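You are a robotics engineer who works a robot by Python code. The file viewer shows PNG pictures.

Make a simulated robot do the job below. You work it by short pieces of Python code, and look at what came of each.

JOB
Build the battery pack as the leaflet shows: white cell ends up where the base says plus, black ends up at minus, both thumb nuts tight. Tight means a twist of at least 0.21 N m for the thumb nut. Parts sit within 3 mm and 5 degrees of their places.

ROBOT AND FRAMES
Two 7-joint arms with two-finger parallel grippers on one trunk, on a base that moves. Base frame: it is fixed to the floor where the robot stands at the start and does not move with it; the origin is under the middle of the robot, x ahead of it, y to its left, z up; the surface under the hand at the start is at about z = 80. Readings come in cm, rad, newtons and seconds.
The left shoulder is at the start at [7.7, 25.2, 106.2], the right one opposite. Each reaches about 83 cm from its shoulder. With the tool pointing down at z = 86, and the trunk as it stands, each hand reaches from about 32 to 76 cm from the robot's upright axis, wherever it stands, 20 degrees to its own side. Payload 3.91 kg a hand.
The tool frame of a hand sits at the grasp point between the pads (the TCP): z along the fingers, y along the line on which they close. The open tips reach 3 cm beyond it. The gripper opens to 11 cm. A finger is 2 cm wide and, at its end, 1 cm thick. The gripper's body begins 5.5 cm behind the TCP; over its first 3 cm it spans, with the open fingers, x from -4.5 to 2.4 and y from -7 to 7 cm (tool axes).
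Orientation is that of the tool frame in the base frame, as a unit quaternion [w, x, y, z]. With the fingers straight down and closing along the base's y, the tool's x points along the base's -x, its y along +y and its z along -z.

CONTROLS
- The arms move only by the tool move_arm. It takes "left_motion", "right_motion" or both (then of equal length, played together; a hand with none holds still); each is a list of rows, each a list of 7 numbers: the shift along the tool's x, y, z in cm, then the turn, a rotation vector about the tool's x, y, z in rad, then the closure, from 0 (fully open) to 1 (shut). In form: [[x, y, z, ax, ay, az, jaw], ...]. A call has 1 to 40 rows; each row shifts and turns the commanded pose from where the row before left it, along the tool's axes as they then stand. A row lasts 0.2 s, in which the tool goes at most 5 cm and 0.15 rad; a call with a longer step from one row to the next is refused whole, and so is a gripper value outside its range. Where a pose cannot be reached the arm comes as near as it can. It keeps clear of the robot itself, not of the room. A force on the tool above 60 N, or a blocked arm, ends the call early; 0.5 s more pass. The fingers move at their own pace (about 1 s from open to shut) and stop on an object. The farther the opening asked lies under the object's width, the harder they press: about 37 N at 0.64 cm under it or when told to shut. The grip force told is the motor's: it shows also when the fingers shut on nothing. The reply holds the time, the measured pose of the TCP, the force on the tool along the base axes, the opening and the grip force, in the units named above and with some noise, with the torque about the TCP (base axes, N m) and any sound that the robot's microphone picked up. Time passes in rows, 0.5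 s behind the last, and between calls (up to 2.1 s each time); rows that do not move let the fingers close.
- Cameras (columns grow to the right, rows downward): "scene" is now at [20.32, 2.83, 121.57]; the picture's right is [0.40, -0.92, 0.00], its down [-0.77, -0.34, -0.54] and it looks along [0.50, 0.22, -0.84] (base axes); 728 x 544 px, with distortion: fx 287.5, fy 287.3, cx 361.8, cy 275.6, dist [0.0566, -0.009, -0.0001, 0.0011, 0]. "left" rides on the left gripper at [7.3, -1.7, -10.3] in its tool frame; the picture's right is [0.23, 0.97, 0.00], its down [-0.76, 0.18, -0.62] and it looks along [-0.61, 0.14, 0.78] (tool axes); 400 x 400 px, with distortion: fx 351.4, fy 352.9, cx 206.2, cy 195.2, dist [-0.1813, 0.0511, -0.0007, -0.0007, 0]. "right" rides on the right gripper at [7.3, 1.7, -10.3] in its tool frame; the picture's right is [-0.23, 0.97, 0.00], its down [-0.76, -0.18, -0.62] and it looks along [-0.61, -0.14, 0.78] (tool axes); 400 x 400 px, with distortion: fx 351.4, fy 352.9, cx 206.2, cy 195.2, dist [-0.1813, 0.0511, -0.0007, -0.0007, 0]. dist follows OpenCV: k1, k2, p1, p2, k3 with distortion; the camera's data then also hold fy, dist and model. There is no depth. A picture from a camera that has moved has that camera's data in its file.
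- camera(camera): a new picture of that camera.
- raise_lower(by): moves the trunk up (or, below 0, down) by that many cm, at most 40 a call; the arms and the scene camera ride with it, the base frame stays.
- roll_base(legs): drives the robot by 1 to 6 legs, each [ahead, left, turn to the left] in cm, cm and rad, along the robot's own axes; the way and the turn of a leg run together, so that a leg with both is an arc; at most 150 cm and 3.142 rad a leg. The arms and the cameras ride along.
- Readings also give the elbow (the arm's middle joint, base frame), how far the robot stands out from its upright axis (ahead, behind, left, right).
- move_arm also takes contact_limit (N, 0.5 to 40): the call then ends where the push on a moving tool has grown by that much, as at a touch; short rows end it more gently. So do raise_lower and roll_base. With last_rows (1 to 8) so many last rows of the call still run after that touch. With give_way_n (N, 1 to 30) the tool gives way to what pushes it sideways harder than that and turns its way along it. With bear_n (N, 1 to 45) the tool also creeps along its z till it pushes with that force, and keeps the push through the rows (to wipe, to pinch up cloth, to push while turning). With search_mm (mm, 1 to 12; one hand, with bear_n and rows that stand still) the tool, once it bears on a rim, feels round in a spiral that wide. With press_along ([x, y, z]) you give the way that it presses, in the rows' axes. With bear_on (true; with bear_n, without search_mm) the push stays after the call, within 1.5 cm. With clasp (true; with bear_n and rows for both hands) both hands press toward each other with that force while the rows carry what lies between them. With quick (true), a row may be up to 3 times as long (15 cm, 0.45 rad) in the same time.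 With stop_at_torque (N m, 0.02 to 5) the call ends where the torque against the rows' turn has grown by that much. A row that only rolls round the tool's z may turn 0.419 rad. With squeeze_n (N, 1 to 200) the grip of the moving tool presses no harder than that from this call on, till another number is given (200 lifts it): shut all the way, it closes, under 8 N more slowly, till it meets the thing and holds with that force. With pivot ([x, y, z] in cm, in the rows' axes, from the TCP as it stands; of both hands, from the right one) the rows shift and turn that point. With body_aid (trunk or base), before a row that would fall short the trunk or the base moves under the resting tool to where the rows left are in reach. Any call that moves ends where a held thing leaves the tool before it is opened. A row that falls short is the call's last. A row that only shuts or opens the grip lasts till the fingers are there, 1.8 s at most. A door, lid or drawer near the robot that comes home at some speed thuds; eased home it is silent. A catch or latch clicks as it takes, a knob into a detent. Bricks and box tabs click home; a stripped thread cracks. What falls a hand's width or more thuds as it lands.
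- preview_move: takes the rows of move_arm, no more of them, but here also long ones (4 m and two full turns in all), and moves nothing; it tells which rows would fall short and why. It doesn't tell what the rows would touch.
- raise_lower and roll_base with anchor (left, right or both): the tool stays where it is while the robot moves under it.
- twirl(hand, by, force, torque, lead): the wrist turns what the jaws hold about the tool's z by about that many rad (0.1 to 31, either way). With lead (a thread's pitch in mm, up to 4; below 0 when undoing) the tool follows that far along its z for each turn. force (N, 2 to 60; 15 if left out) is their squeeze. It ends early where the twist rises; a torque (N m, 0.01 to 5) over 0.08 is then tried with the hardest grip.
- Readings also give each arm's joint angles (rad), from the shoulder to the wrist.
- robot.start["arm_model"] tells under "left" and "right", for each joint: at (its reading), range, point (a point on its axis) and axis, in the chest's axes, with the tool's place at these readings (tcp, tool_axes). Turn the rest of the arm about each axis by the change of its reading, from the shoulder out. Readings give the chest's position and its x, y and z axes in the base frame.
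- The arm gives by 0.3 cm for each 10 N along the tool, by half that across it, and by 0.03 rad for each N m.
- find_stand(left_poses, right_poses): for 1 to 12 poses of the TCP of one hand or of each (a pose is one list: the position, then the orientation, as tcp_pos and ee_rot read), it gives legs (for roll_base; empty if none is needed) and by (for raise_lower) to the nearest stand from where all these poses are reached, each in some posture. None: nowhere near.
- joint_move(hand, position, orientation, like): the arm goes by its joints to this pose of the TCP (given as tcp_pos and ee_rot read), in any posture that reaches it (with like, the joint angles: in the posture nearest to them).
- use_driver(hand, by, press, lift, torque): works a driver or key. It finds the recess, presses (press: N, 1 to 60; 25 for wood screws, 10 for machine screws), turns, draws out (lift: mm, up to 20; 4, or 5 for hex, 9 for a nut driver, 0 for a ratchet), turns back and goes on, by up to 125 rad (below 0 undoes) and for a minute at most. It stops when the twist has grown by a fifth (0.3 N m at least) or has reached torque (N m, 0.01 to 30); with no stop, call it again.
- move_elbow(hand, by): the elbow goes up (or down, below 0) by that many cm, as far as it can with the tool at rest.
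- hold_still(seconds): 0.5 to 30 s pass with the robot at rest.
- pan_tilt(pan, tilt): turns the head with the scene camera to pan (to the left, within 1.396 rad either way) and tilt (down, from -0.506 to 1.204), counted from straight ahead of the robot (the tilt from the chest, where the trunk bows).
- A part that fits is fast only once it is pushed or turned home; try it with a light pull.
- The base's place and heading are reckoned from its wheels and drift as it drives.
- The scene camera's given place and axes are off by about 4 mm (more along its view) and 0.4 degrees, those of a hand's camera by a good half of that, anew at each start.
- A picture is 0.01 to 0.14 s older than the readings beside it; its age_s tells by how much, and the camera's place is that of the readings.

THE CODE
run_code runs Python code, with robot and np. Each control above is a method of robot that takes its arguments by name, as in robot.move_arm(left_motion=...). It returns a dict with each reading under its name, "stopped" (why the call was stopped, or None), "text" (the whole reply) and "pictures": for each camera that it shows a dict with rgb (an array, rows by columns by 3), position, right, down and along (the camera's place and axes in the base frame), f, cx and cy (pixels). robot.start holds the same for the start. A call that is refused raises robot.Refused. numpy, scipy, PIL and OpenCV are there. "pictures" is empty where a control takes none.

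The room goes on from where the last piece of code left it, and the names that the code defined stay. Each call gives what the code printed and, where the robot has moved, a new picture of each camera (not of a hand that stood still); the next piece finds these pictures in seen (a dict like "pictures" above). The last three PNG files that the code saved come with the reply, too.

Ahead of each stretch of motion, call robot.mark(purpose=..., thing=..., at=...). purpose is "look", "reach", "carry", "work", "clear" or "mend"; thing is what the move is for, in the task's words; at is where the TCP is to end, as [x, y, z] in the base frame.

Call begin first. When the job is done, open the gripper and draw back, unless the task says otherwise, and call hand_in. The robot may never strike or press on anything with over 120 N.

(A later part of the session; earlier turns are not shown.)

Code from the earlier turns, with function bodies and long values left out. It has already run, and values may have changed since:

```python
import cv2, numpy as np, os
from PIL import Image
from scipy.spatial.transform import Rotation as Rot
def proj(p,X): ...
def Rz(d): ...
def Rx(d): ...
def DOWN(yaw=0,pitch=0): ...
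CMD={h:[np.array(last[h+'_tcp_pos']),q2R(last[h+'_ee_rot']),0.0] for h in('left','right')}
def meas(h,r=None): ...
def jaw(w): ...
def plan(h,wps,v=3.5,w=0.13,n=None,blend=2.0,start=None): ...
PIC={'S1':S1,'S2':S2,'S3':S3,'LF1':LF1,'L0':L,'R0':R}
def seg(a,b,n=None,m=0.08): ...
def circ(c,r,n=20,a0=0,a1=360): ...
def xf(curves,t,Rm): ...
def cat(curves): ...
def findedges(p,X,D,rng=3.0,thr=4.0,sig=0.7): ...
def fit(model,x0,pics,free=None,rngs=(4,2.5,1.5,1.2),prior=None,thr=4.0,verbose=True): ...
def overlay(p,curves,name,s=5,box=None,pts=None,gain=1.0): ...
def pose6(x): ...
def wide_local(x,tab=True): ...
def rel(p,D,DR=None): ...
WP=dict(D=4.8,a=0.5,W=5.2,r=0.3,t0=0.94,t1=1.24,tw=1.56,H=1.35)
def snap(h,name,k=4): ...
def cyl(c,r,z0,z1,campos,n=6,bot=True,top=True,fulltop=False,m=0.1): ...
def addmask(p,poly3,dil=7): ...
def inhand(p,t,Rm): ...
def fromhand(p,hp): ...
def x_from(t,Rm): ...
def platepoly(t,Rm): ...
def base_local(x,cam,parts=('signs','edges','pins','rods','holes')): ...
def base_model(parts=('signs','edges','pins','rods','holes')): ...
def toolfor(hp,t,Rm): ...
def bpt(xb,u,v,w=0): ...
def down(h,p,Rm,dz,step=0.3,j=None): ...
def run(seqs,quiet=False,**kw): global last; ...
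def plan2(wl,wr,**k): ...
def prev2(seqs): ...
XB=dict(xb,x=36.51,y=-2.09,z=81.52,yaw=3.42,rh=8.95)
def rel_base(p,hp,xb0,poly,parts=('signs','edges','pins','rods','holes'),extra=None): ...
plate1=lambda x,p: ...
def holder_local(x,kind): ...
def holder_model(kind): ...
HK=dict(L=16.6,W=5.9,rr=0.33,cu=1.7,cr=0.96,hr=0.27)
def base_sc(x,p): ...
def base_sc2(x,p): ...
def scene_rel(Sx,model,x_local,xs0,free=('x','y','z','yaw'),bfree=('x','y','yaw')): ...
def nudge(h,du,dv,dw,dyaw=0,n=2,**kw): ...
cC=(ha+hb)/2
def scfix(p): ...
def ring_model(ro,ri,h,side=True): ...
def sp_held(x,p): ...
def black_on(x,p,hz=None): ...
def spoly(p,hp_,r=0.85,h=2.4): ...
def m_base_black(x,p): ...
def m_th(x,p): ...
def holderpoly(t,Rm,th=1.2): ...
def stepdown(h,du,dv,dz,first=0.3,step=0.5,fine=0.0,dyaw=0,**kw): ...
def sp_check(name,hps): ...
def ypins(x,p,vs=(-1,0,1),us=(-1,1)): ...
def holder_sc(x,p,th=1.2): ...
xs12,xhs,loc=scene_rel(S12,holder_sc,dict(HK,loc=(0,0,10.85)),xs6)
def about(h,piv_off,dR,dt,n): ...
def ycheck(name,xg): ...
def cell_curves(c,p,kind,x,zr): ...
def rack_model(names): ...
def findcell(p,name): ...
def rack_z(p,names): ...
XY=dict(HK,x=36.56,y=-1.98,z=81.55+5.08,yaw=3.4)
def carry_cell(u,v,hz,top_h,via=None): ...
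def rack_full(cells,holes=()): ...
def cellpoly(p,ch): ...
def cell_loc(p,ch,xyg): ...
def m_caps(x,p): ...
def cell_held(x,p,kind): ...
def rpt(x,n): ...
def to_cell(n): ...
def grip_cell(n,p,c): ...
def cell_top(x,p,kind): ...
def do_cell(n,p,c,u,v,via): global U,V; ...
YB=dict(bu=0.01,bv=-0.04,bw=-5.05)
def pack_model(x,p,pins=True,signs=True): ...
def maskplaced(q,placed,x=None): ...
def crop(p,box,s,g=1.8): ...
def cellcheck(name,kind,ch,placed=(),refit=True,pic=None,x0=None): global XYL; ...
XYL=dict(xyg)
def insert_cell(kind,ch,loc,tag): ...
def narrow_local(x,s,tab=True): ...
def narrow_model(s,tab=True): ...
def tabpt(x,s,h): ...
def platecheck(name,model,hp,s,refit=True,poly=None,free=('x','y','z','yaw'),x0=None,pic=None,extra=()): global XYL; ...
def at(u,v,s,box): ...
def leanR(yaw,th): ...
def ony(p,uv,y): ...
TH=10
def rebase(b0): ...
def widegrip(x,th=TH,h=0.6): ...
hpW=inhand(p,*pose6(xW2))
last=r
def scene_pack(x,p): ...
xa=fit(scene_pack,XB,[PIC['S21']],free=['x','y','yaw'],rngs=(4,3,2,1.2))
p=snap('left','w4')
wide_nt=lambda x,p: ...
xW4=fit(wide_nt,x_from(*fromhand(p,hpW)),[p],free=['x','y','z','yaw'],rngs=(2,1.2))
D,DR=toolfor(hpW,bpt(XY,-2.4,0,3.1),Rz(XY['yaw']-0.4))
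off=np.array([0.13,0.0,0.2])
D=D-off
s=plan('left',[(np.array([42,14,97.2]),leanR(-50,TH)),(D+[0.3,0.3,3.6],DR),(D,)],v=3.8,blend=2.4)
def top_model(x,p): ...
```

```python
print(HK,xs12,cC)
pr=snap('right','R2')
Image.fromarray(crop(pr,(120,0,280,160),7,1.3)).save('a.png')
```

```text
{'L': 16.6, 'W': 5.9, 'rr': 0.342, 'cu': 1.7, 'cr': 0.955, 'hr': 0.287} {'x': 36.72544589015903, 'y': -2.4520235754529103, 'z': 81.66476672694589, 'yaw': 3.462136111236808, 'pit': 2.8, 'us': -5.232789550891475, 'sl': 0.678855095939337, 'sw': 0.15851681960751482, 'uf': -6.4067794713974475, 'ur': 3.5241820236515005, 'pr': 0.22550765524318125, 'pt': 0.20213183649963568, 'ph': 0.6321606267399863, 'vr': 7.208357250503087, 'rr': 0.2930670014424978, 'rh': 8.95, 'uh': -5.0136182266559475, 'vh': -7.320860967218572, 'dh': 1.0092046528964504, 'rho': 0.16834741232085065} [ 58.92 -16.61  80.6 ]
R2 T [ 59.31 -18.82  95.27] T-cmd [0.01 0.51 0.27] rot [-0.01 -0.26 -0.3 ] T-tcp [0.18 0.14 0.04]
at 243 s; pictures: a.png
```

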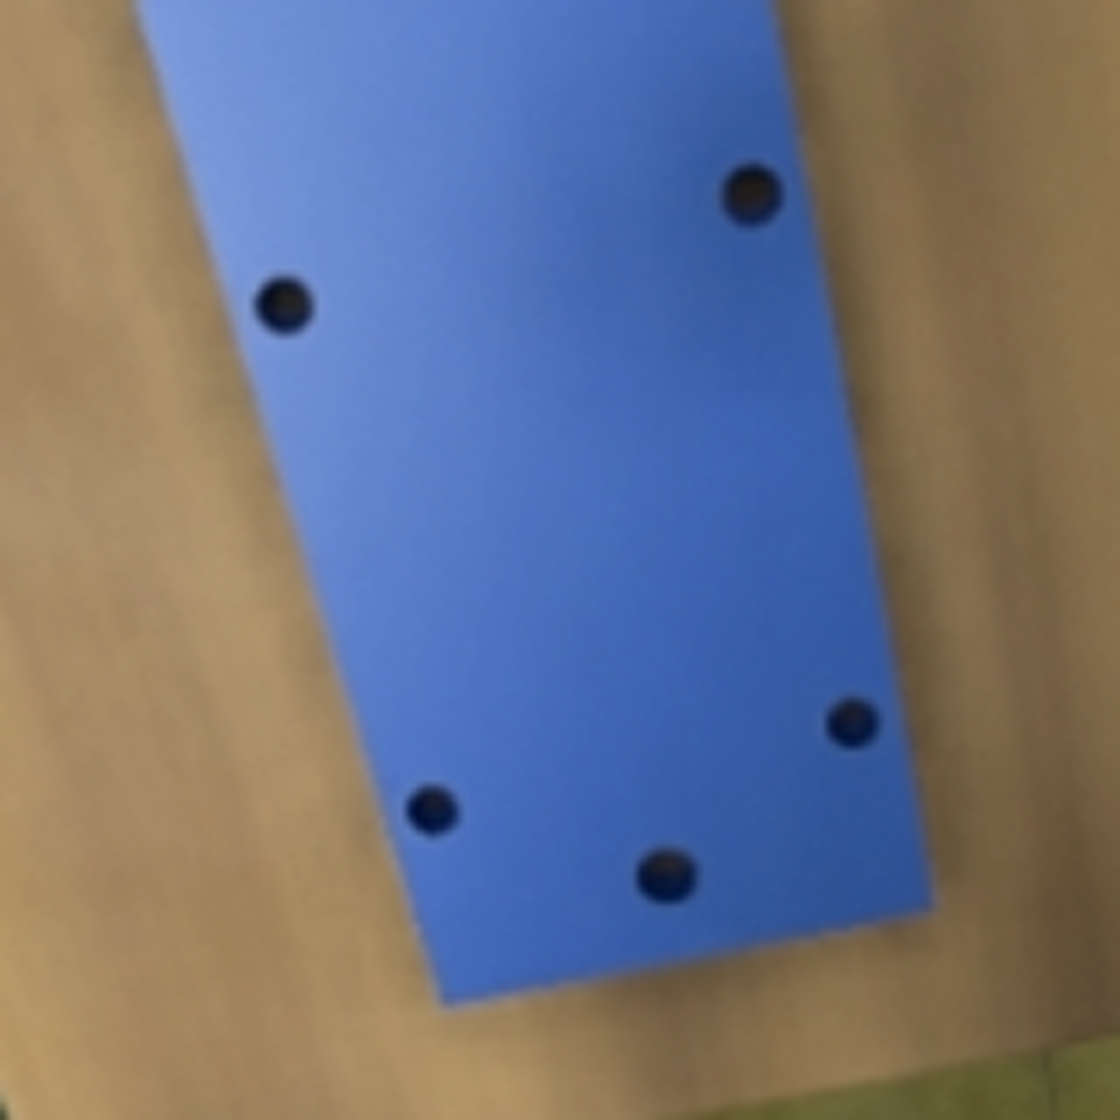

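```python
BK=dict(HK,pu=2.4,pv=5.8,hr=0.3,rr=0.35)
xC=fit(holder_model('blue'),dict(BK,x=58.95,y=-16.7,z=80.5,yaw=3.4),[pr],free=['x','y','yaw'],rngs=(8,5,3,2,1.2))
xC=fit(holder_model('blue'),xC,[pr],free=['x','y','z','yaw','hr','rr','W','L'],rngs=(2,1.2))
overlay(pr,holder_model('blue')(xC,pr),'a.png')
S=PIC['S22']; Image.fromarray(np.hstack([crop(S,(400,205,510,255),7,1.3),crop(S,(205,335,295,385),7,1.3)])).save('b.png')
for nm in PIC:
    pp=PIC[nm]
    if pp.get('hand')=='left':
        for P_ in ([32.2,18.8,81.6],[34.9,13,81.6]):
            d=np.array(P_)-pp['position']
            if d@pp['along']/np.linalg.norm(d)>0.7:
                uv=proj(pp,np.array([P_]))[0]
                if 10<uv[0]<390 and 10<uv[1]<210: print(nm,P_,uv,np.linalg.norm(d))
```

```text
n 115 med|r| 0.19 x=58.882(0.006) y=-17.040(0.006) yaw=3.297(0.074)
n 115 med|r| 0.05 x=58.885(0.004) y=-17.017(0.013) z=80.540(0.034) yaw=3.252(0.048) hr=0.281(0.004) rr=0.335(0.008) W=5.920(0.010) L=16.619(0.024)
a1 [34.9, 13, 81.6] [33.71 93.94] 29.621860192363087
d1 [32.2, 18.8, 81.6] [157.04  98.24] 30.26213191982537
d1 [34.9, 13, 81.6] [172.23 161.85] 33.114068736790585
d2 [32.2, 18.8, 81.6] [136.68  51.33] 18.134985449102967
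d2 [34.9, 13, 81.6] [164.07 160.73] 20.607502409684212
d3 [32.2, 18.8, 81.6] [119.31  72.66] 14.75685890132068
d3 [34.9, 13, 81.6] [154.92 197.46] 17.636308554656477
d4 [32.2, 18.8, 81.6] [249.35  24.52] 17.344201012939877
d4 [34.9, 13, 81.6] [258.38 143.97] 19.729990640601144
d5 [32.2, 18.8, 81.6] [255.85  49.08] 13.799935727706439
d5 [34.9, 13, 81.6] [264.64 186.09] 16.737550885189336
at 243 s; pictures: a.png, b.png
```

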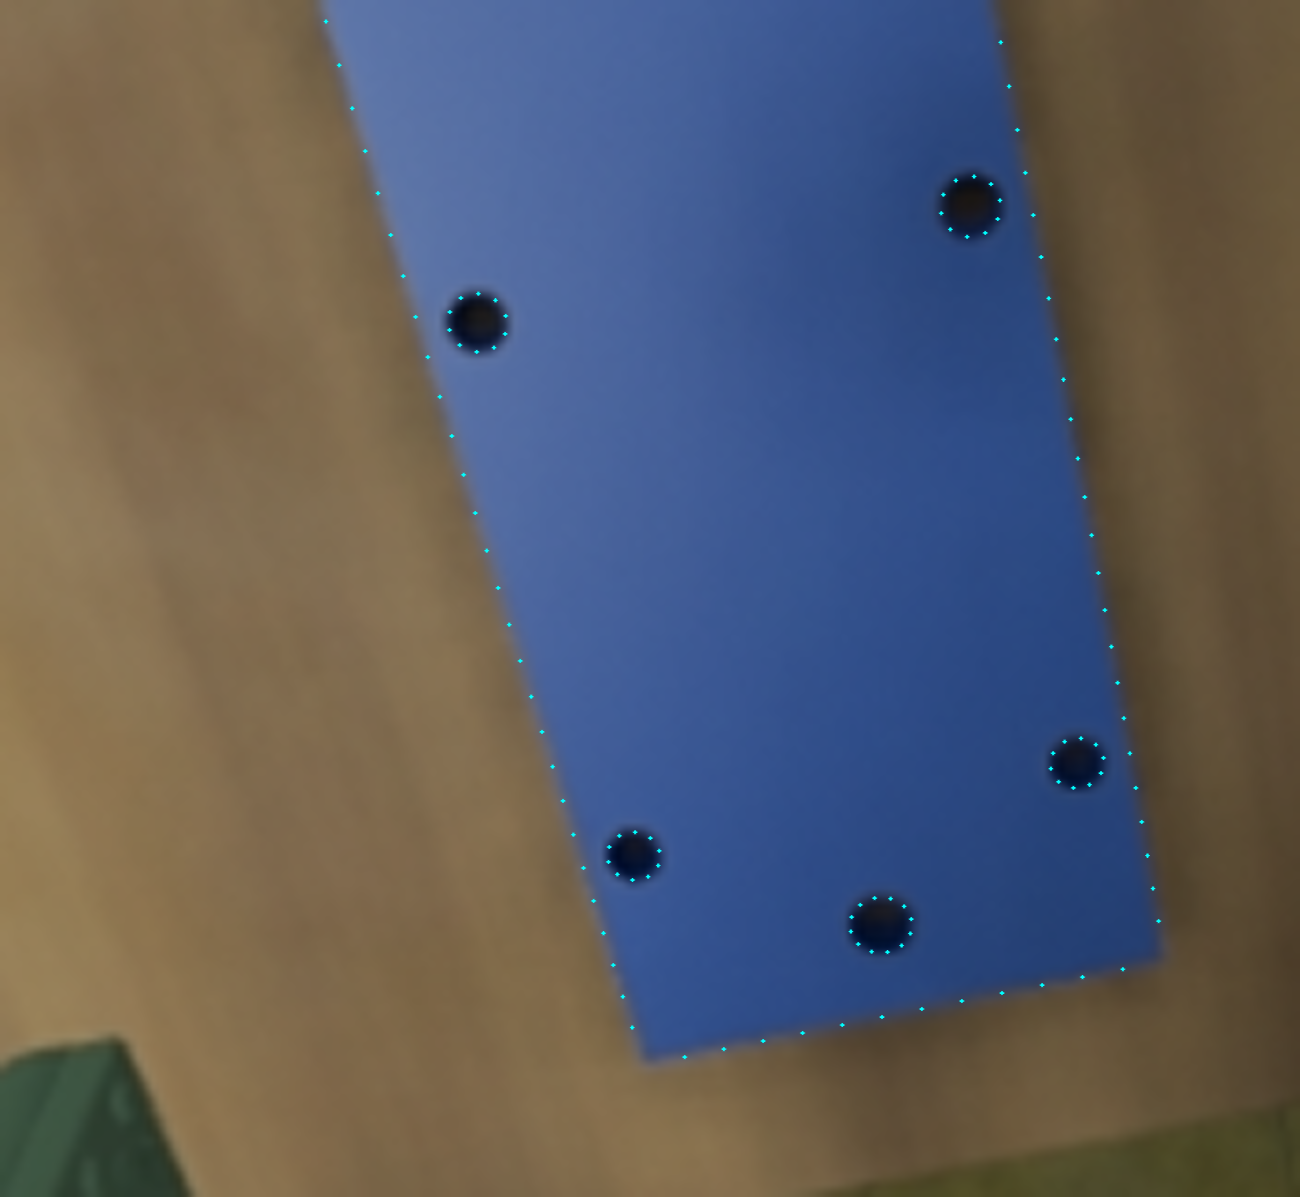

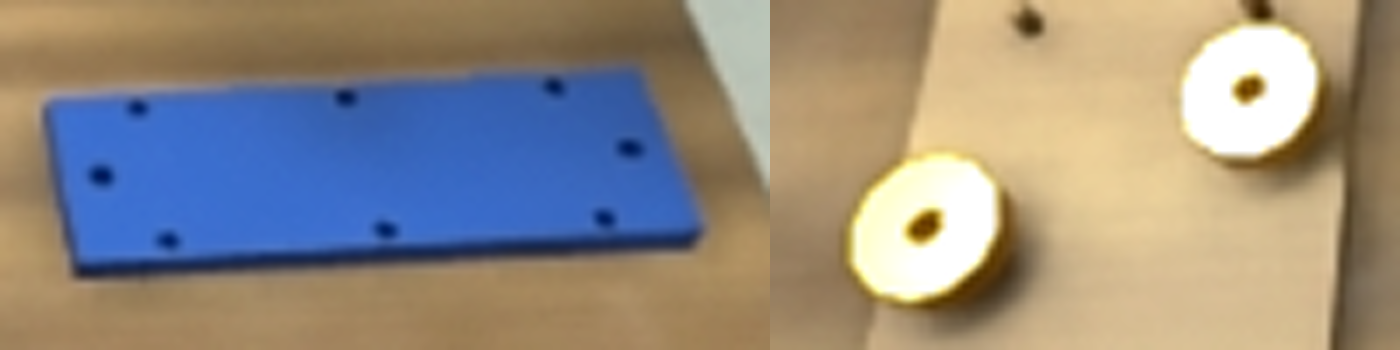

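```python
Image.fromarray(np.hstack([crop(PIC['d3'],(70,20,170,120),7,1.1),crop(PIC['d5'],(205,0,305,100),7,1.1)])).save('a.png')
Image.fromarray(np.hstack([crop(PIC['d3'],(105,150,205,250),7,1.1),crop(PIC['d4'],(208,95,308,195),7,1.1)])).save('b.png')
```

```text
at 243 s; pictures: a.png, b.png
```

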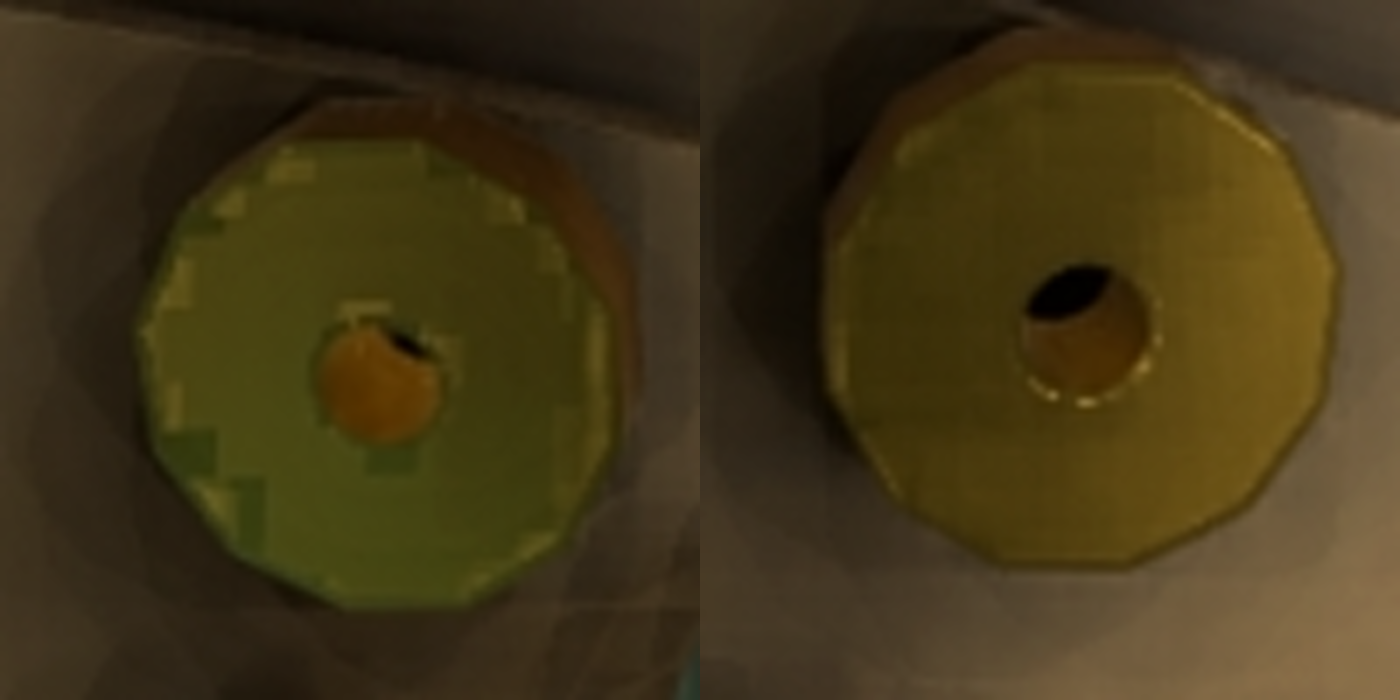

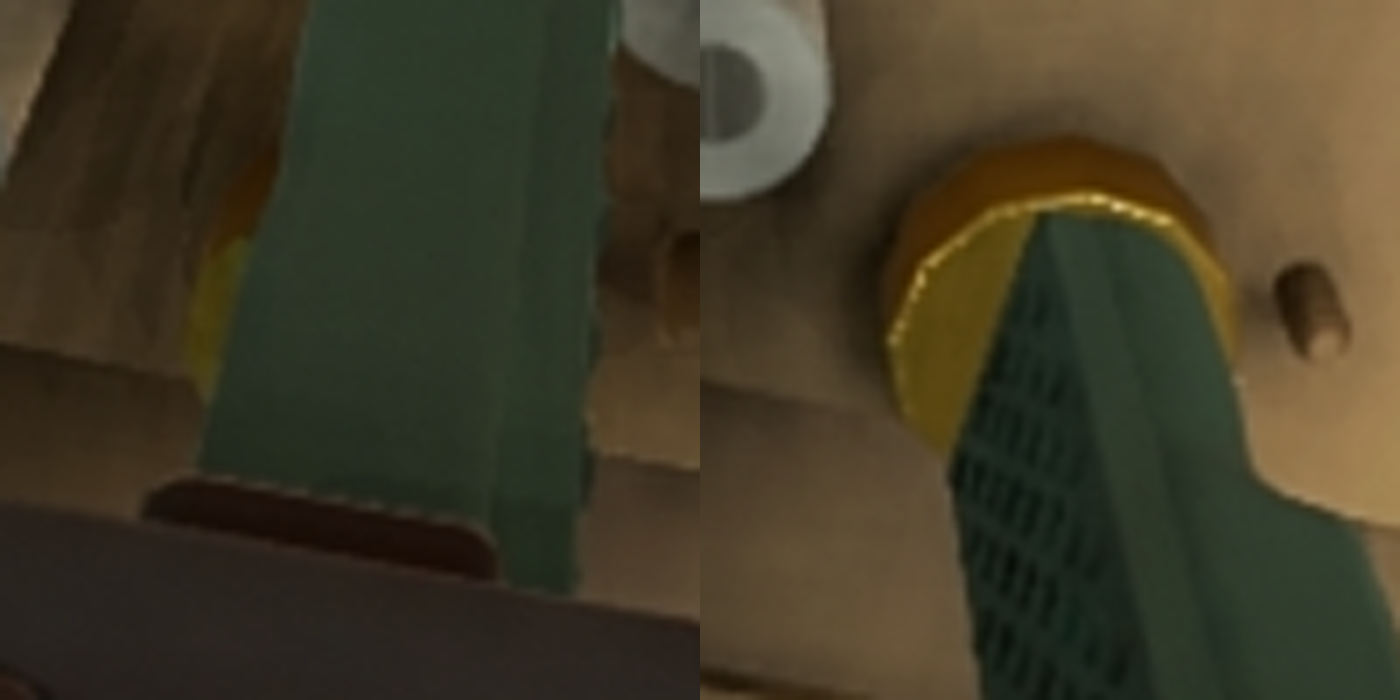

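```python
NT=dict(R=1.45,ri=0.35,h=1.2)
def nut_local(x,cam_,bottom=True):
    x=dict(NT,**{k:v for k,v in x.items() if k in NT}); o=[circ((0,0,0),x['ri'],14)]
    for k in range(12):
        a0,a1=np.radians(30*k-15),np.radians(30*k+15); A=x['R']*np.array([np.cos(a0),np.sin(a0),0]); B=x['R']*np.array([np.cos(a1),np.sin(a1),0])
        o.append(seg(A,B,4,0.2)); n_=(A+B)/np.linalg.norm(A+B)
        if bottom and (cam_-A)@n_>1.5: o.append(seg(A-[0,0,x['h']],B-[0,0,x['h']],4,0.2))
    return o
def nut_model(x,p):
    t,Rm=pose6(x); return xf(nut_local(x,Rm.T@(p['position']-t),x.get('bottom',True)),t,Rm)
def nutfit(x0,pics,free=('x','y','yaw'),rngs=(4,2.5,1.5,1.2),yaws=(0,10,20)):
    best=None
    for dy in yaws:
        x=fit(nut_model,dict(x0,yaw=x0['yaw']+dy),pics,free=list(free),rngs=rngs,verbose=False,thr=2.5); sc=0
        for q in pics:
            e,n,ok=findedges(q,*cat(nut_model(x,q)),rng=1.2,thr=2.5); sc+=np.exp(-(((proj(q,cat(nut_model(x,q))[0])-e)*n).sum(1)[ok]/0.3)**2).sum()
        if best is None or sc>best[0]: best=(sc,x)
    print('score %.1f'%best[0],{k:round(v,3) for k,v in best[1].items()}); return best[1]
ims=[]
for nm in('d2','d3','d5'):
    xa=nutfit(dict(NT,x=32.2,y=18.8,z=81.65,yaw=0),[PIC[nm]],free=('x','y','yaw','R'),rngs=(6,4,2.5,1.5,1.2))
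    xa=nutfit(xa,[PIC[nm]],free=('x','y','yaw','R','ri','h'),rngs=(3,2,1.2),yaws=(0,))
    overlay(PIC[nm],nut_model(xa,PIC[nm]),nm+'.png',gain=1.5)
xa=nutfit(xa,[PIC[n] for n in('d2','d3','d4','d5')],free=('x','y','z','yaw','R','ri','h'),rngs=(4,3,2,1.2),yaws=(0,))
xb=nutfit(dict(xa,x=34.9,y=13.0),[PIC[n] for n in('d1','d2','d4')],rngs=(6,4,2.5,1.5,1.2))
```

```text
Traceback (most recent call last):
  File "code131", line 21, in <module>
    xa=nutfit(dict(NT,x=32.2,y=18.8,z=81.65,yaw=0),[PIC[nm]],free=('x','y','yaw','R'),rngs=(6,4,2.5,1.5,1.2))
  File "code131", line 14, in nutfit
    x=fit(nut_model,dict(x0,yaw=x0['yaw']+dy),pics,free=list(free),rngs=rngs,verbose=False,thr=2.5); sc=0
  File "code16", line 53, in fit
    s=least_squares(res,[x[k] for k in free],loss='soft_l1' if rng>2 else 'cauchy',f_scale=0.3,x_scale='jac',diff_step=None)
  File "code16", line 50, in res
    o.append((((proj(p,cat(model(y,p))[0])-e)*n).sum(1))[ok])
                ~~~~~~~~~~~~~~~~~~~~~~~~~~^~
ValueError: operands could not be broadcast together with shapes (82,2) (78,2)
at 243 s; pictures: none, as the robot has not moved
```

```python
def nut_local(x,cam_,bottom=True):
    x=dict(NT,**{k:v for k,v in x.items() if k in NT}); o=[circ((0,0,0),x['ri'],14)]
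    V_=lambda k:x['R']*np.array([np.cos(np.radians(30*k-15)),np.sin(np.radians(30*k-15)),0])
    for k in range(12): o.append(seg(V_(k),V_(k+1),4,0.2))
    if bottom:
        k0=int(np.round(np.degrees(np.arctan2(cam_[1],cam_[0]))/30))
        for k in(k0-1,k0,k0+1): o.append(seg(V_(k)-[0,0,x['h']],V_(k+1)-[0,0,x['h']],4,0.2))
    return o
for nm in('d2','d3','d5'):
    xa=nutfit(dict(NT,x=32.2,y=18.8,z=81.65,yaw=0),[PIC[nm]],free=('x','y','yaw','R'),rngs=(6,4,2.5,1.5,1.2))
    xa=nutfit(xa,[PIC[nm]],free=('x','y','yaw','R','ri','h'),rngs=(3,2,1.2),yaws=(0,))
    overlay(PIC[nm],nut_model(xa,PIC[nm]),nm+'.png',gain=1.5)
xa=nutfit(xa,[PIC[n] for n in('d2','d3','d4','d5')],free=('x','y','z','yaw','R','ri','h'),rngs=(4,3,2,1.2),yaws=(0,))
xb=nutfit(dict(xa,x=34.9,y=13.0),[PIC[n] for n in('d1','d2','d4')],rngs=(6,4,2.5,1.5,1.2))
```

```text
score 31.3 {'R': 1.373, 'ri': 0.35, 'h': 1.2, 'x': 32.29, 'y': 18.822, 'z': 81.65, 'yaw': 16.567}
score 33.8 {'R': 1.369, 'ri': 0.383, 'h': 1.285, 'x': 32.287, 'y': 18.8, 'z': 81.65, 'yaw': 17.444}
score 25.9 {'R': 1.41, 'ri': 0.35, 'h': 1.2, 'x': 32.333, 'y': 18.791, 'z': 81.65, 'yaw': 16.195}
score 30.3 {'R': 1.395, 'ri': 0.376, 'h': 1.08, 'x': 32.352, 'y': 18.807, 'z': 81.65, 'yaw': 16.906}
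score 38.2 {'R': 1.383, 'ri': 0.35, 'h': 1.2, 'x': 32.293, 'y': 18.931, 'z': 81.65, 'yaw': -13.73}
score 48.1 {'R': 1.391, 'ri': 0.343, 'h': 1.085, 'x': 32.293, 'y': 18.941, 'z': 81.65, 'yaw': -13.53}
score 78.6 {'R': 1.38, 'ri': 0.348, 'h': 1.231, 'x': 32.279, 'y': 18.821, 'z': 81.601, 'yaw': -11.37}
score 49.4 {'R': 1.38, 'ri': 0.348, 'h': 1.231, 'x': 34.999, 'y': 12.911, 'z': 81.601, 'yaw': -2.771}
at 243 s; pictures: d2.png, d3.png, d5.png
```

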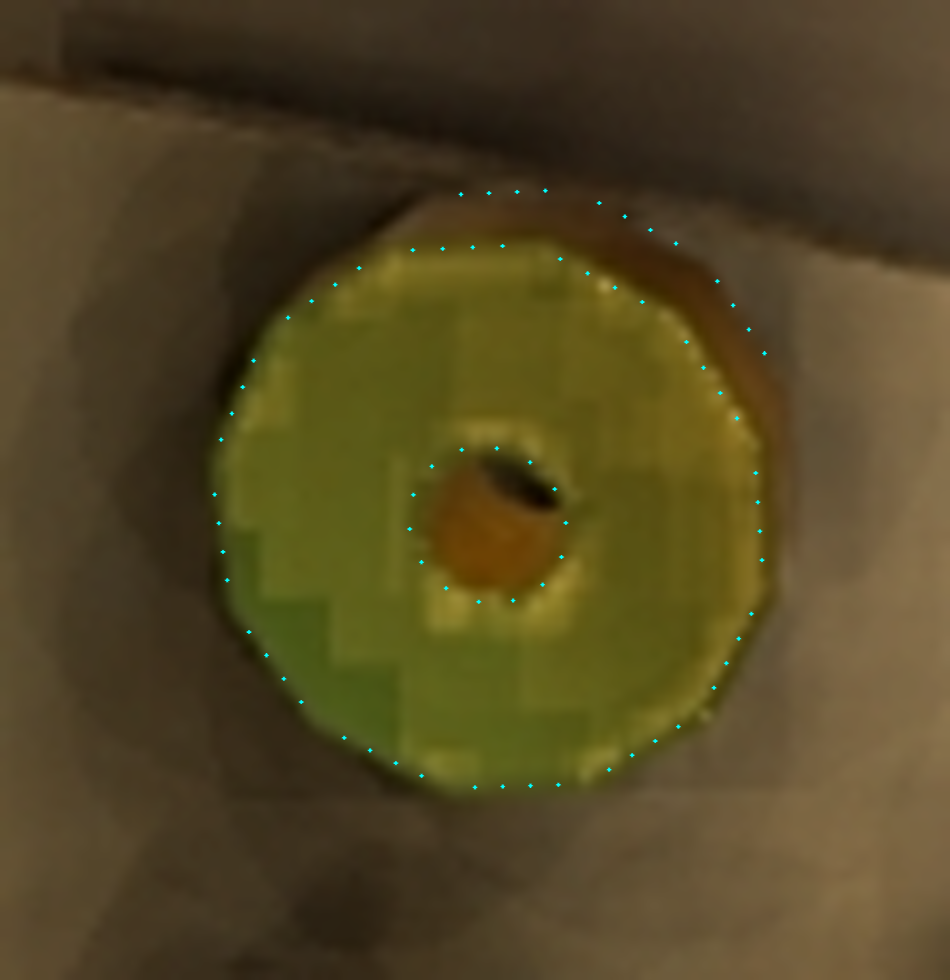

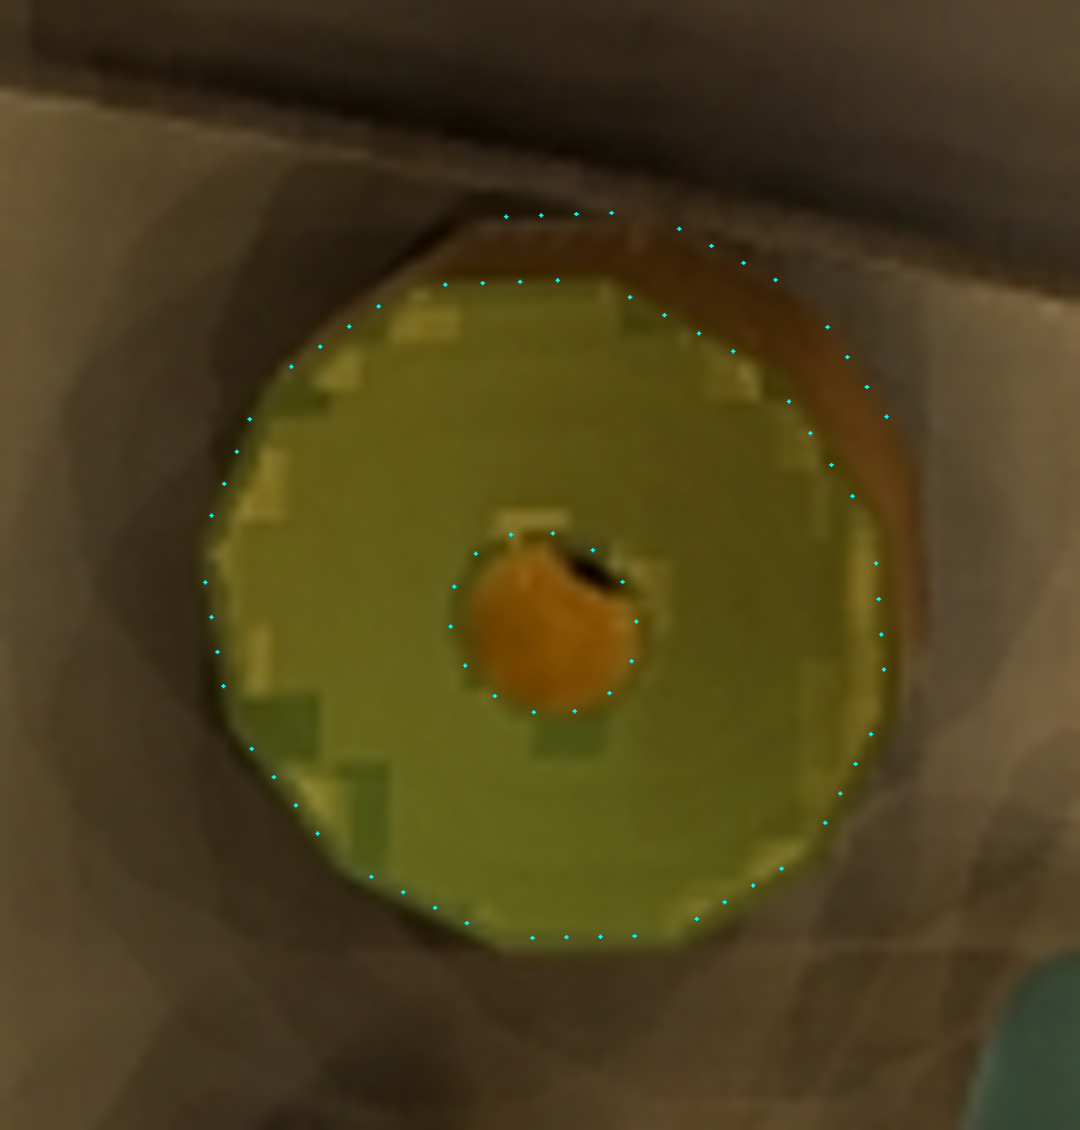

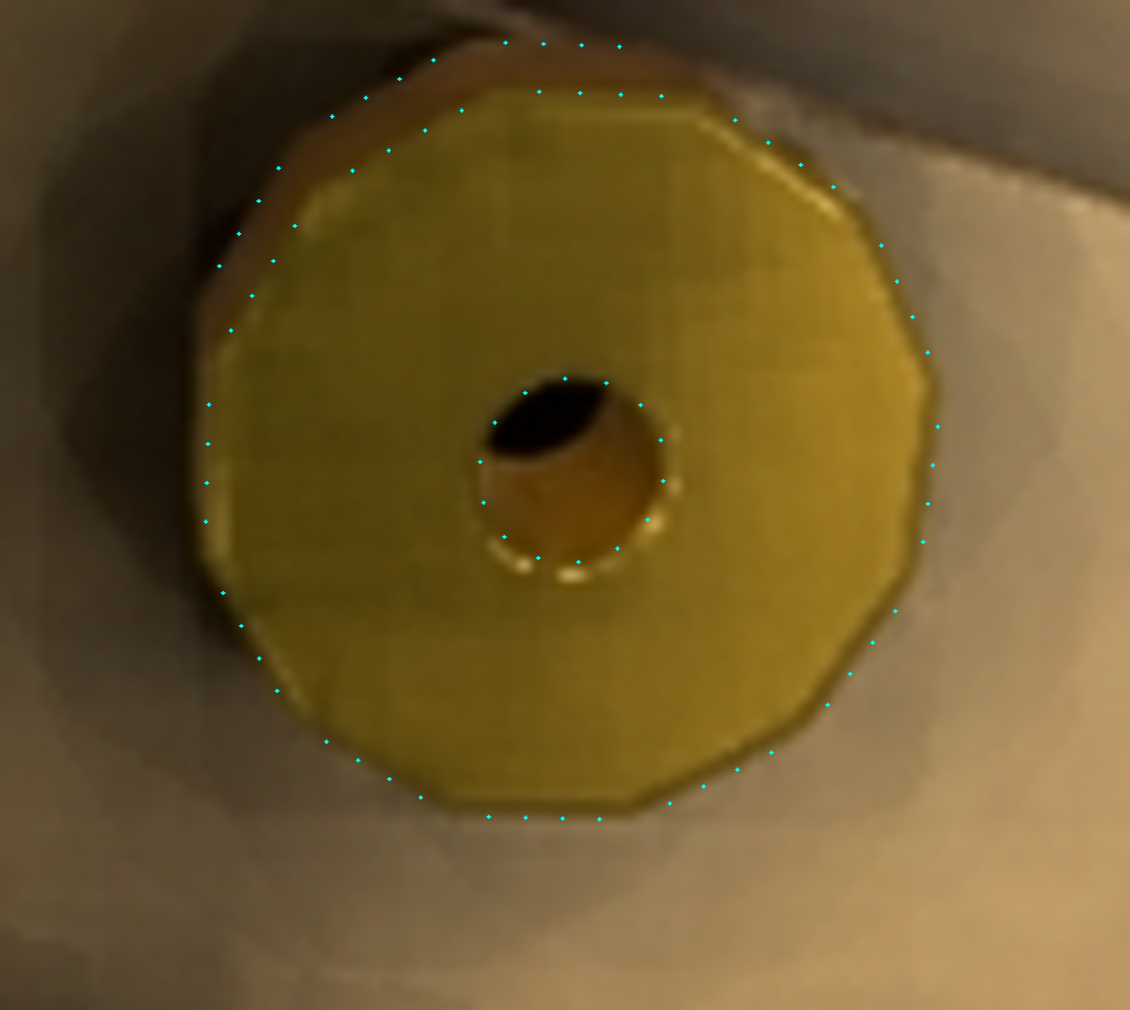

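```python
NT.update(R=1.39,ri=0.345,h=1.15)
xA=dict(NT,x=32.31,y=18.7,z=81.62,yaw=16.7); xB_=dict(NT,x=35.0,y=12.8,z=81.62,yaw=-2.8)
BK.update(hr=0.285,rr=0.34)
tC,RC=pose6(xC); GC=tC+RC@[0,-2.35,0]+[0,0,2.55]
robot.mark(purpose='reach',thing='blue cover',at=list(GC))
gp,gR=rel(pr,GC+[0,0,1.3],DOWN(xC['yaw']-90))
p0,Rm,j=CMD['left']; HA=np.array([xA['x'],xA['y'],87.6])+[0.1,-0.2,0]
sl=[(p0,Rm,jaw(1.5))]*3+plan('left',[(p0+[0,0.3,4.0],None,jaw(1.8)),(HA+[0,-2.5,7.5],DOWN(-73.3),jaw(4.2)),(HA,)],start=(p0,Rm,jaw(1.5)),v=3.6,blend=2.6)
sr=[tuple(CMD['right'])]*6; sr+=plan('right',[(gp,gR,jaw(7.4))],n=len(sl)-6)
print(min(P_[2] for P_,_,_ in sl[4:] if 0<P_[1]<8))
r=run({'left':sl,'right':sr})
S=snap('scene','S23'); Image.fromarray(crop(S,(300,270,470,400),7,1.2)).save('b.png')
pr=snap('right','C1')
xC=fit(holder_model('blue'),dict(xC,**BK),[pr],free=['x','y','z','yaw'],rngs=(6,4,2,1.2))
overlay(pr,holder_model('blue')(xC,pr),'a.png')
```

```text
95.6536617389424
left t 246.2 pos [32.53 17.76 90.55] err [ 0.12 -0.74  2.95] rerr(deg) [-0.46  0.34  0.13] F [0.4, -0.5, 0.5] M [-0.02, 0.0, 0.03] open 4.19 grip 0.1
right t 246.2 pos [ 58.81 -19.29  84.83] err [-0.2   0.58  0.71] rerr(deg) [-0.08 -0.51 -0.07] F [0.5, -0.4, 0.0] M [-0.01, -0.01, 0.0] open 7.5 grip 0.1
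  | left hand out of reach, approached as far as the arm can: row 13 (row 13: joint 4 at its end (1 is at the shoulder); short by 2.2 cm and 0.0 rad) / left joints allow a turn about the tool's z of: [3.316, -2.618] / right joints allow a turn about the tool's z of: [3.665, -2.269]
C1 T [ 59.05 -19.23  84.95] T-cmd [0.04 0.64 0.82] rot [-0.09 -0.43 -0.23] T-tcp [0.24 0.06 0.12]
n 121 med|r| 0.07 x=58.779(0.002) y=-16.976(0.007) z=80.718(0.009) yaw=3.289(0.030)
at 246 s; pictures: scene, right, left, b.png, a.png
```

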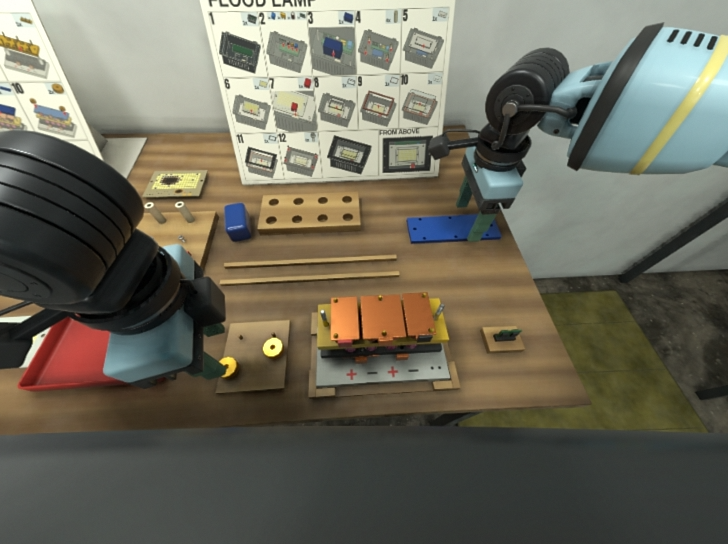

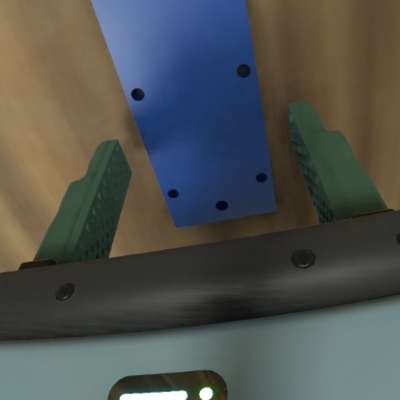

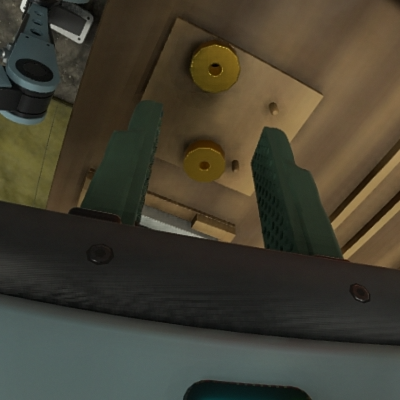

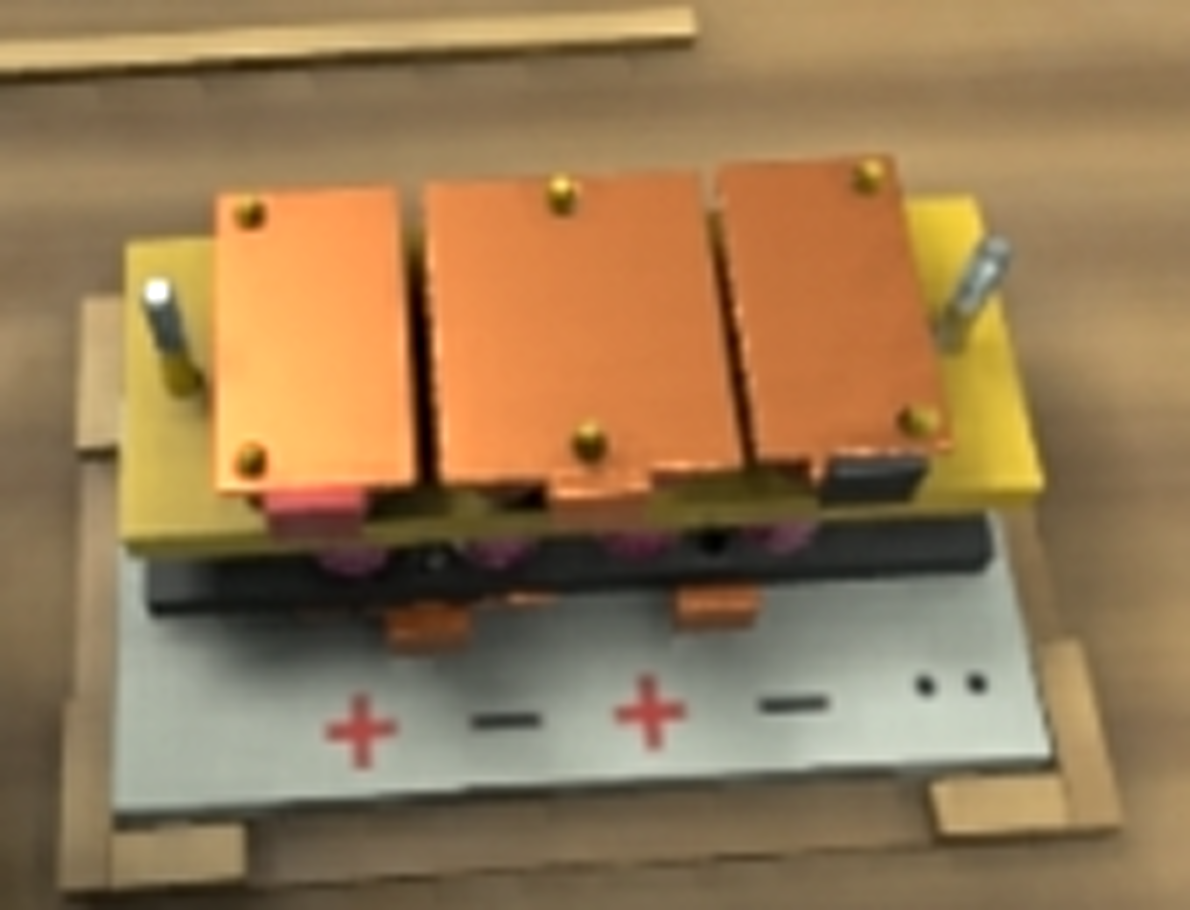

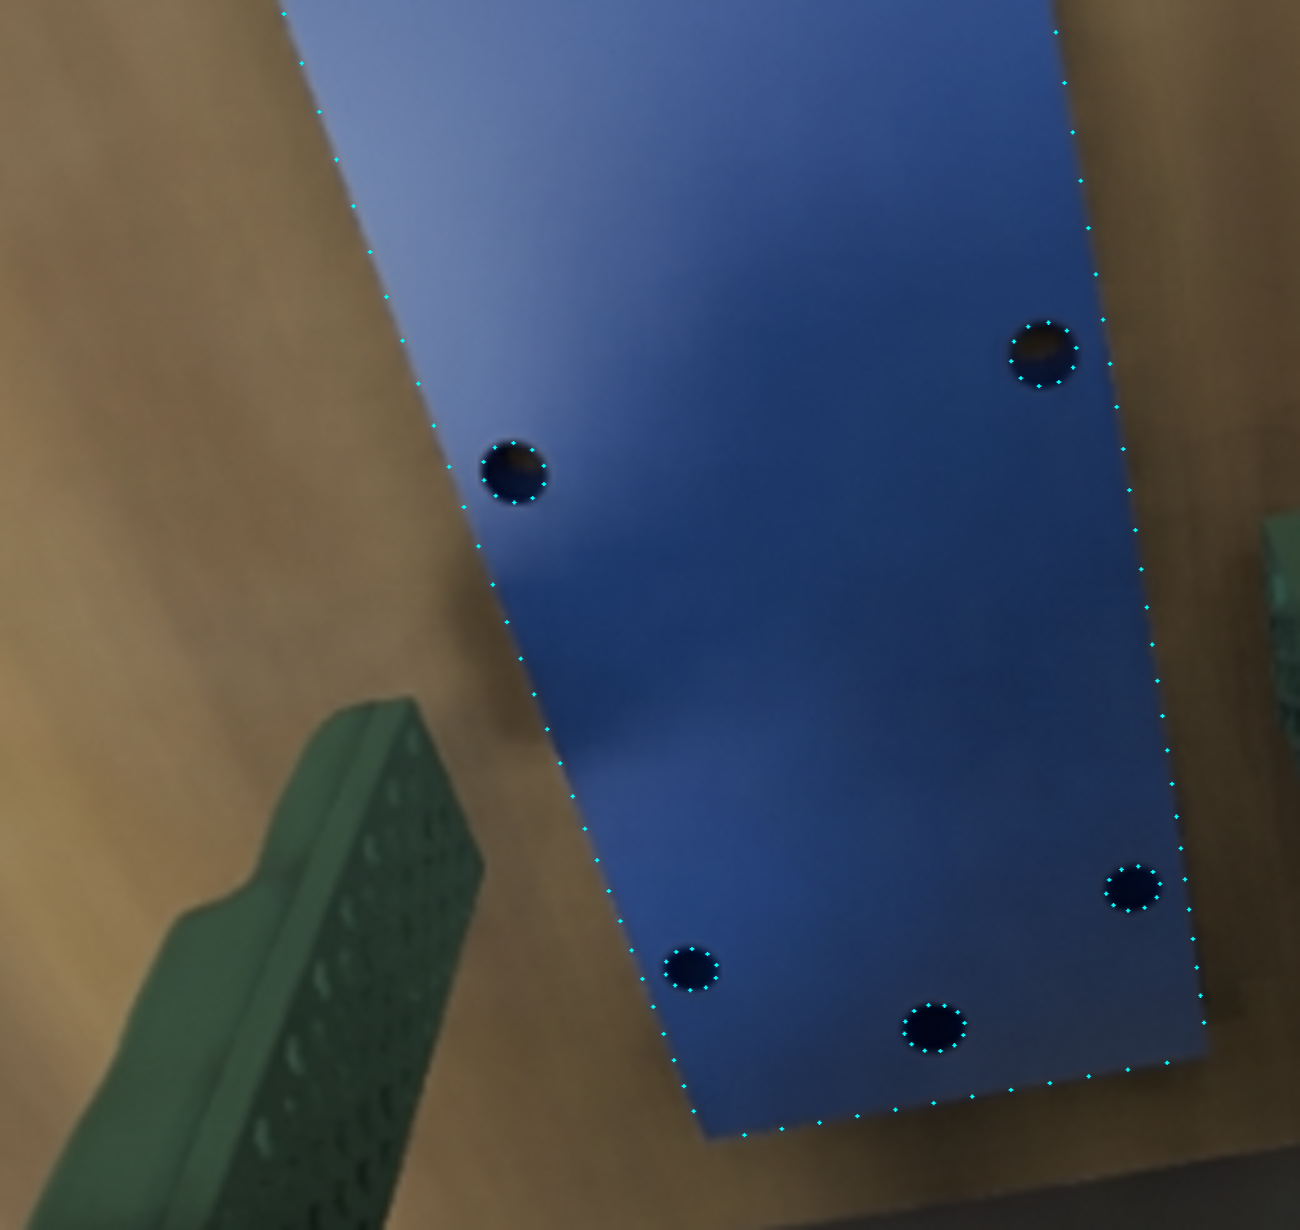

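```python
print(last['text'][-700:])
def blue_side(x,p):
    o=holder_local(x,'blue')+[seg((-2.95,8.3,-x['th']),(2.95,8.3,-x['th']),16),seg((-2.95,8.3,-x['th']),(-2.95,-8.3,-x['th']),30)]
    return xf(o,*pose6(x))
for nm in('n1','n2','jRB1'):
    pp=PIC[nm]; x_=fit(blue_side,dict(xC,x=58.85,y=-16.8,z=80.5,th=0.6),[pp],free=['x','y'],rngs=(5,3))
    x_=fit(blue_side,x_,[pp],free=['x','y','z','th'],rngs=(2,1.2))
overlay(pp,blue_side(x_,pp),'a.png',6,(280,140,400,270))
x_=fit(blue_side,dict(xC,x=59,y=-17.3,z=80.6,th=0.6),[PIC['S22']],free=['x','y','z','th'],rngs=(3,2,1.2))
overlay(PIC['S22'],blue_side(x_,PIC['S22']),'b.png')
```

```text
tcp_pos: [58.81, -19.29, 84.83]
right_ee_rot: [0.002, 0.685, 0.728, 0.001]
right_contact_force: [0.5, -0.4, 0.0]
right_moment: [-0.01, -0.01, 0.0]
right_opening: 7.5
right_gripper_force: 0.1
right_joint angles: [2.197, 0.585, -1.751, 1.492, -1.508, 1.429, -0.731]
right_elbow: [37.44, -41.02, 107.84]
left joints allow a turn about the tool's z of: [3.316, -2.618]
right joints allow a turn about the tool's z of: [3.665, -2.269]
trunk travel left (down, up): [-32.7, 18.7]
robot x, y, heading: [0.32, -0.27, -0.001]
stands out: [64.1, 31.1, 55.5, 48.4]
chest position: [6.4, -0.28, 107.44]
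chest axes: [[0.847, 0.0, -0.5316], [0.0001, 1.0, 0.0], [0.5316, 0.0, 0.847]]
head pan, tilt: [-0.002, 0.998]
n 50 med|r| 0.34 x=58.661(0.008) y=-16.945(0.009)
n 50 med|r| 0.07 x=58.617(0.074) y=-16.942(0.049) z=80.550(0.079) th=0.788(0.018)
n 29 med|r| 0.35 x=58.639(0.019) y=-16.679(0.008)
n 13 med|r| 0.07 x=41.740(859.045) y=-23.164(607.365) z=73.728(853.269) th=1.316(39.905)
n 111 med|r| 0.30 x=58.684(0.007) y=-16.715(0.009)
n 110 med|r| 0.07 x=58.571(0.049) y=-16.642(0.037) z=80.660(0.058) th=0.769(0.015)
n 233 med|r| 0.10 x=58.746(0.047) y=-17.310(0.023) z=80.717(0.052) th=0.767(0.021)
at 246 s; pictures: a.png, b.png
```

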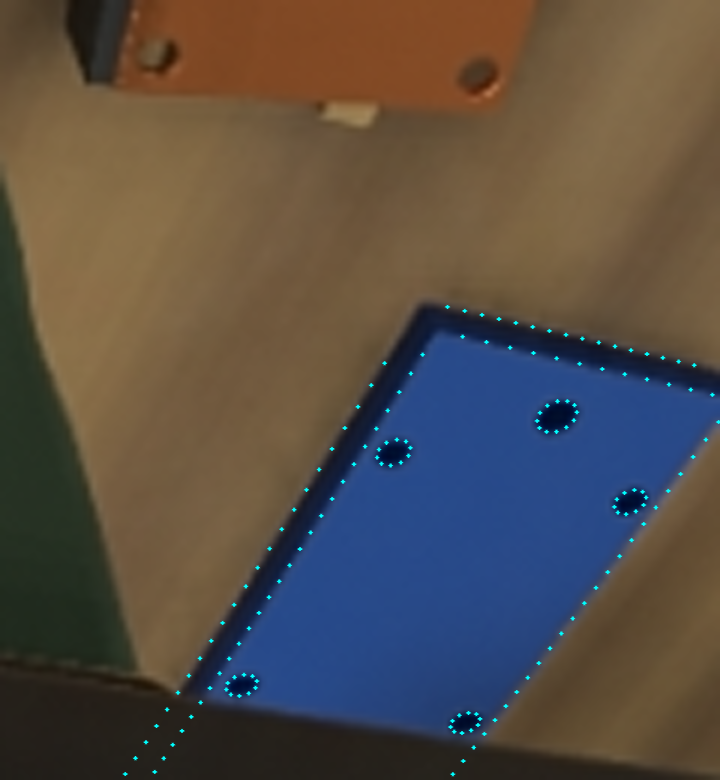

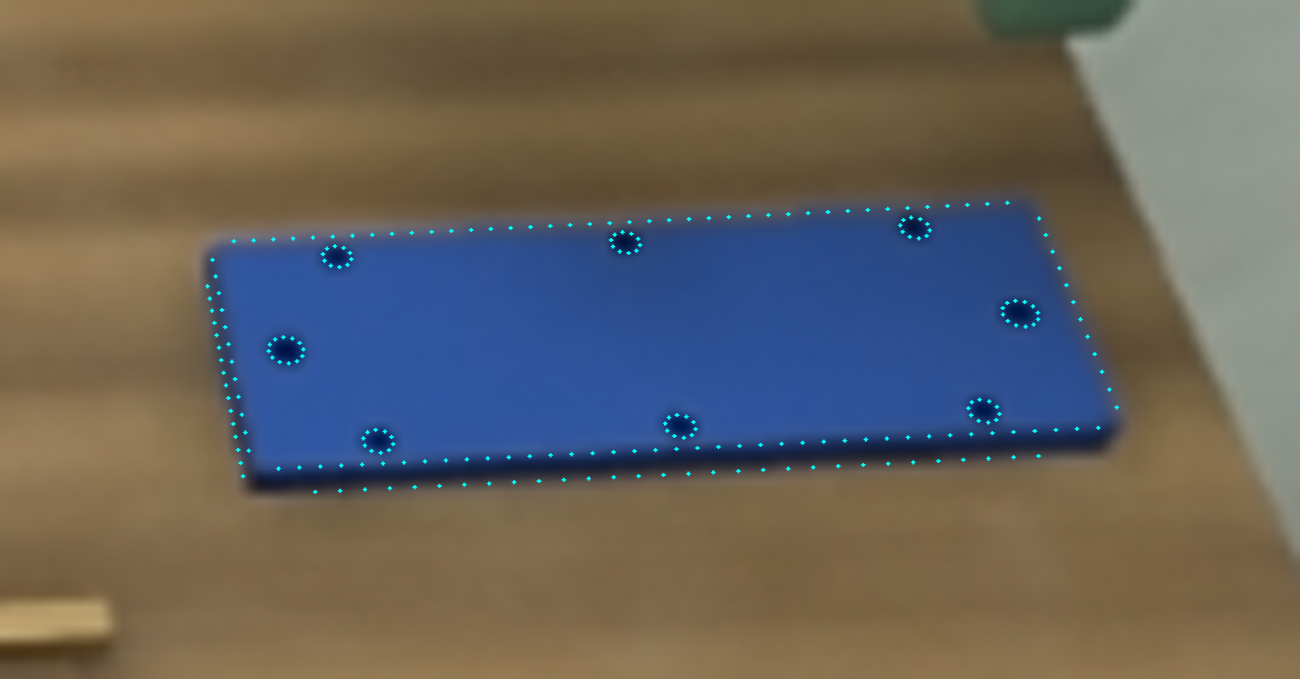

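```python
CMD['left'][0]=meas('left')[0]-[0.0,0.15,0.15]
tC,RC=pose6(xC); GC=tC+RC@[0,-2.35,0]+[0,0,2.47]
gp,gR=rel(pr,GC+[0,0.04,0],DOWN(xC['yaw']-90))
r=run({'right':plan('right',[(gp,gR,jaw(6.8))],v=0.8)+[(gp,gR,jaw(5.0))]*2})
pr=snap('right','C2')
xC2=fit(holder_model('blue'),xC,[pr],free=['x','y','z','yaw'],rngs=(6,4,2,1.2))
overlay(pr,holder_model('blue')(xC2,pr),'a.png')
hpC=inhand(pr,*pose6(xC2)); print(hpC[0],np.degrees(Rot.from_matrix(DOWN(-90)@hpC[1]).as_rotvec()))
```

```text
right t 248.0 pos [ 58.57 -19.54  83.11] err [-0.3   0.39  0.74] rerr(deg) [-0.01 -0.35 -0.11] F [0.0, 0.4, 0.4] M [0.04, -0.01, 0.01] open 5.83 grip 31.3
  | right joints allow a turn about the tool's z of: [3.665, -2.269]
C2 T [ 58.83 -19.45  83.24] T-cmd [-0.04  0.48  0.87] rot [ 0.01 -0.3  -0.22] T-tcp [0.26 0.09 0.13]
n 95 med|r| 0.08 x=58.672(0.002) y=-17.065(0.007) z=80.718(0.008) yaw=3.029(0.029)
[ 2.38 -0.02  2.53] [-0.11 -0.13 -0.27]
at 248 s; pictures: scene, right, a.png
```

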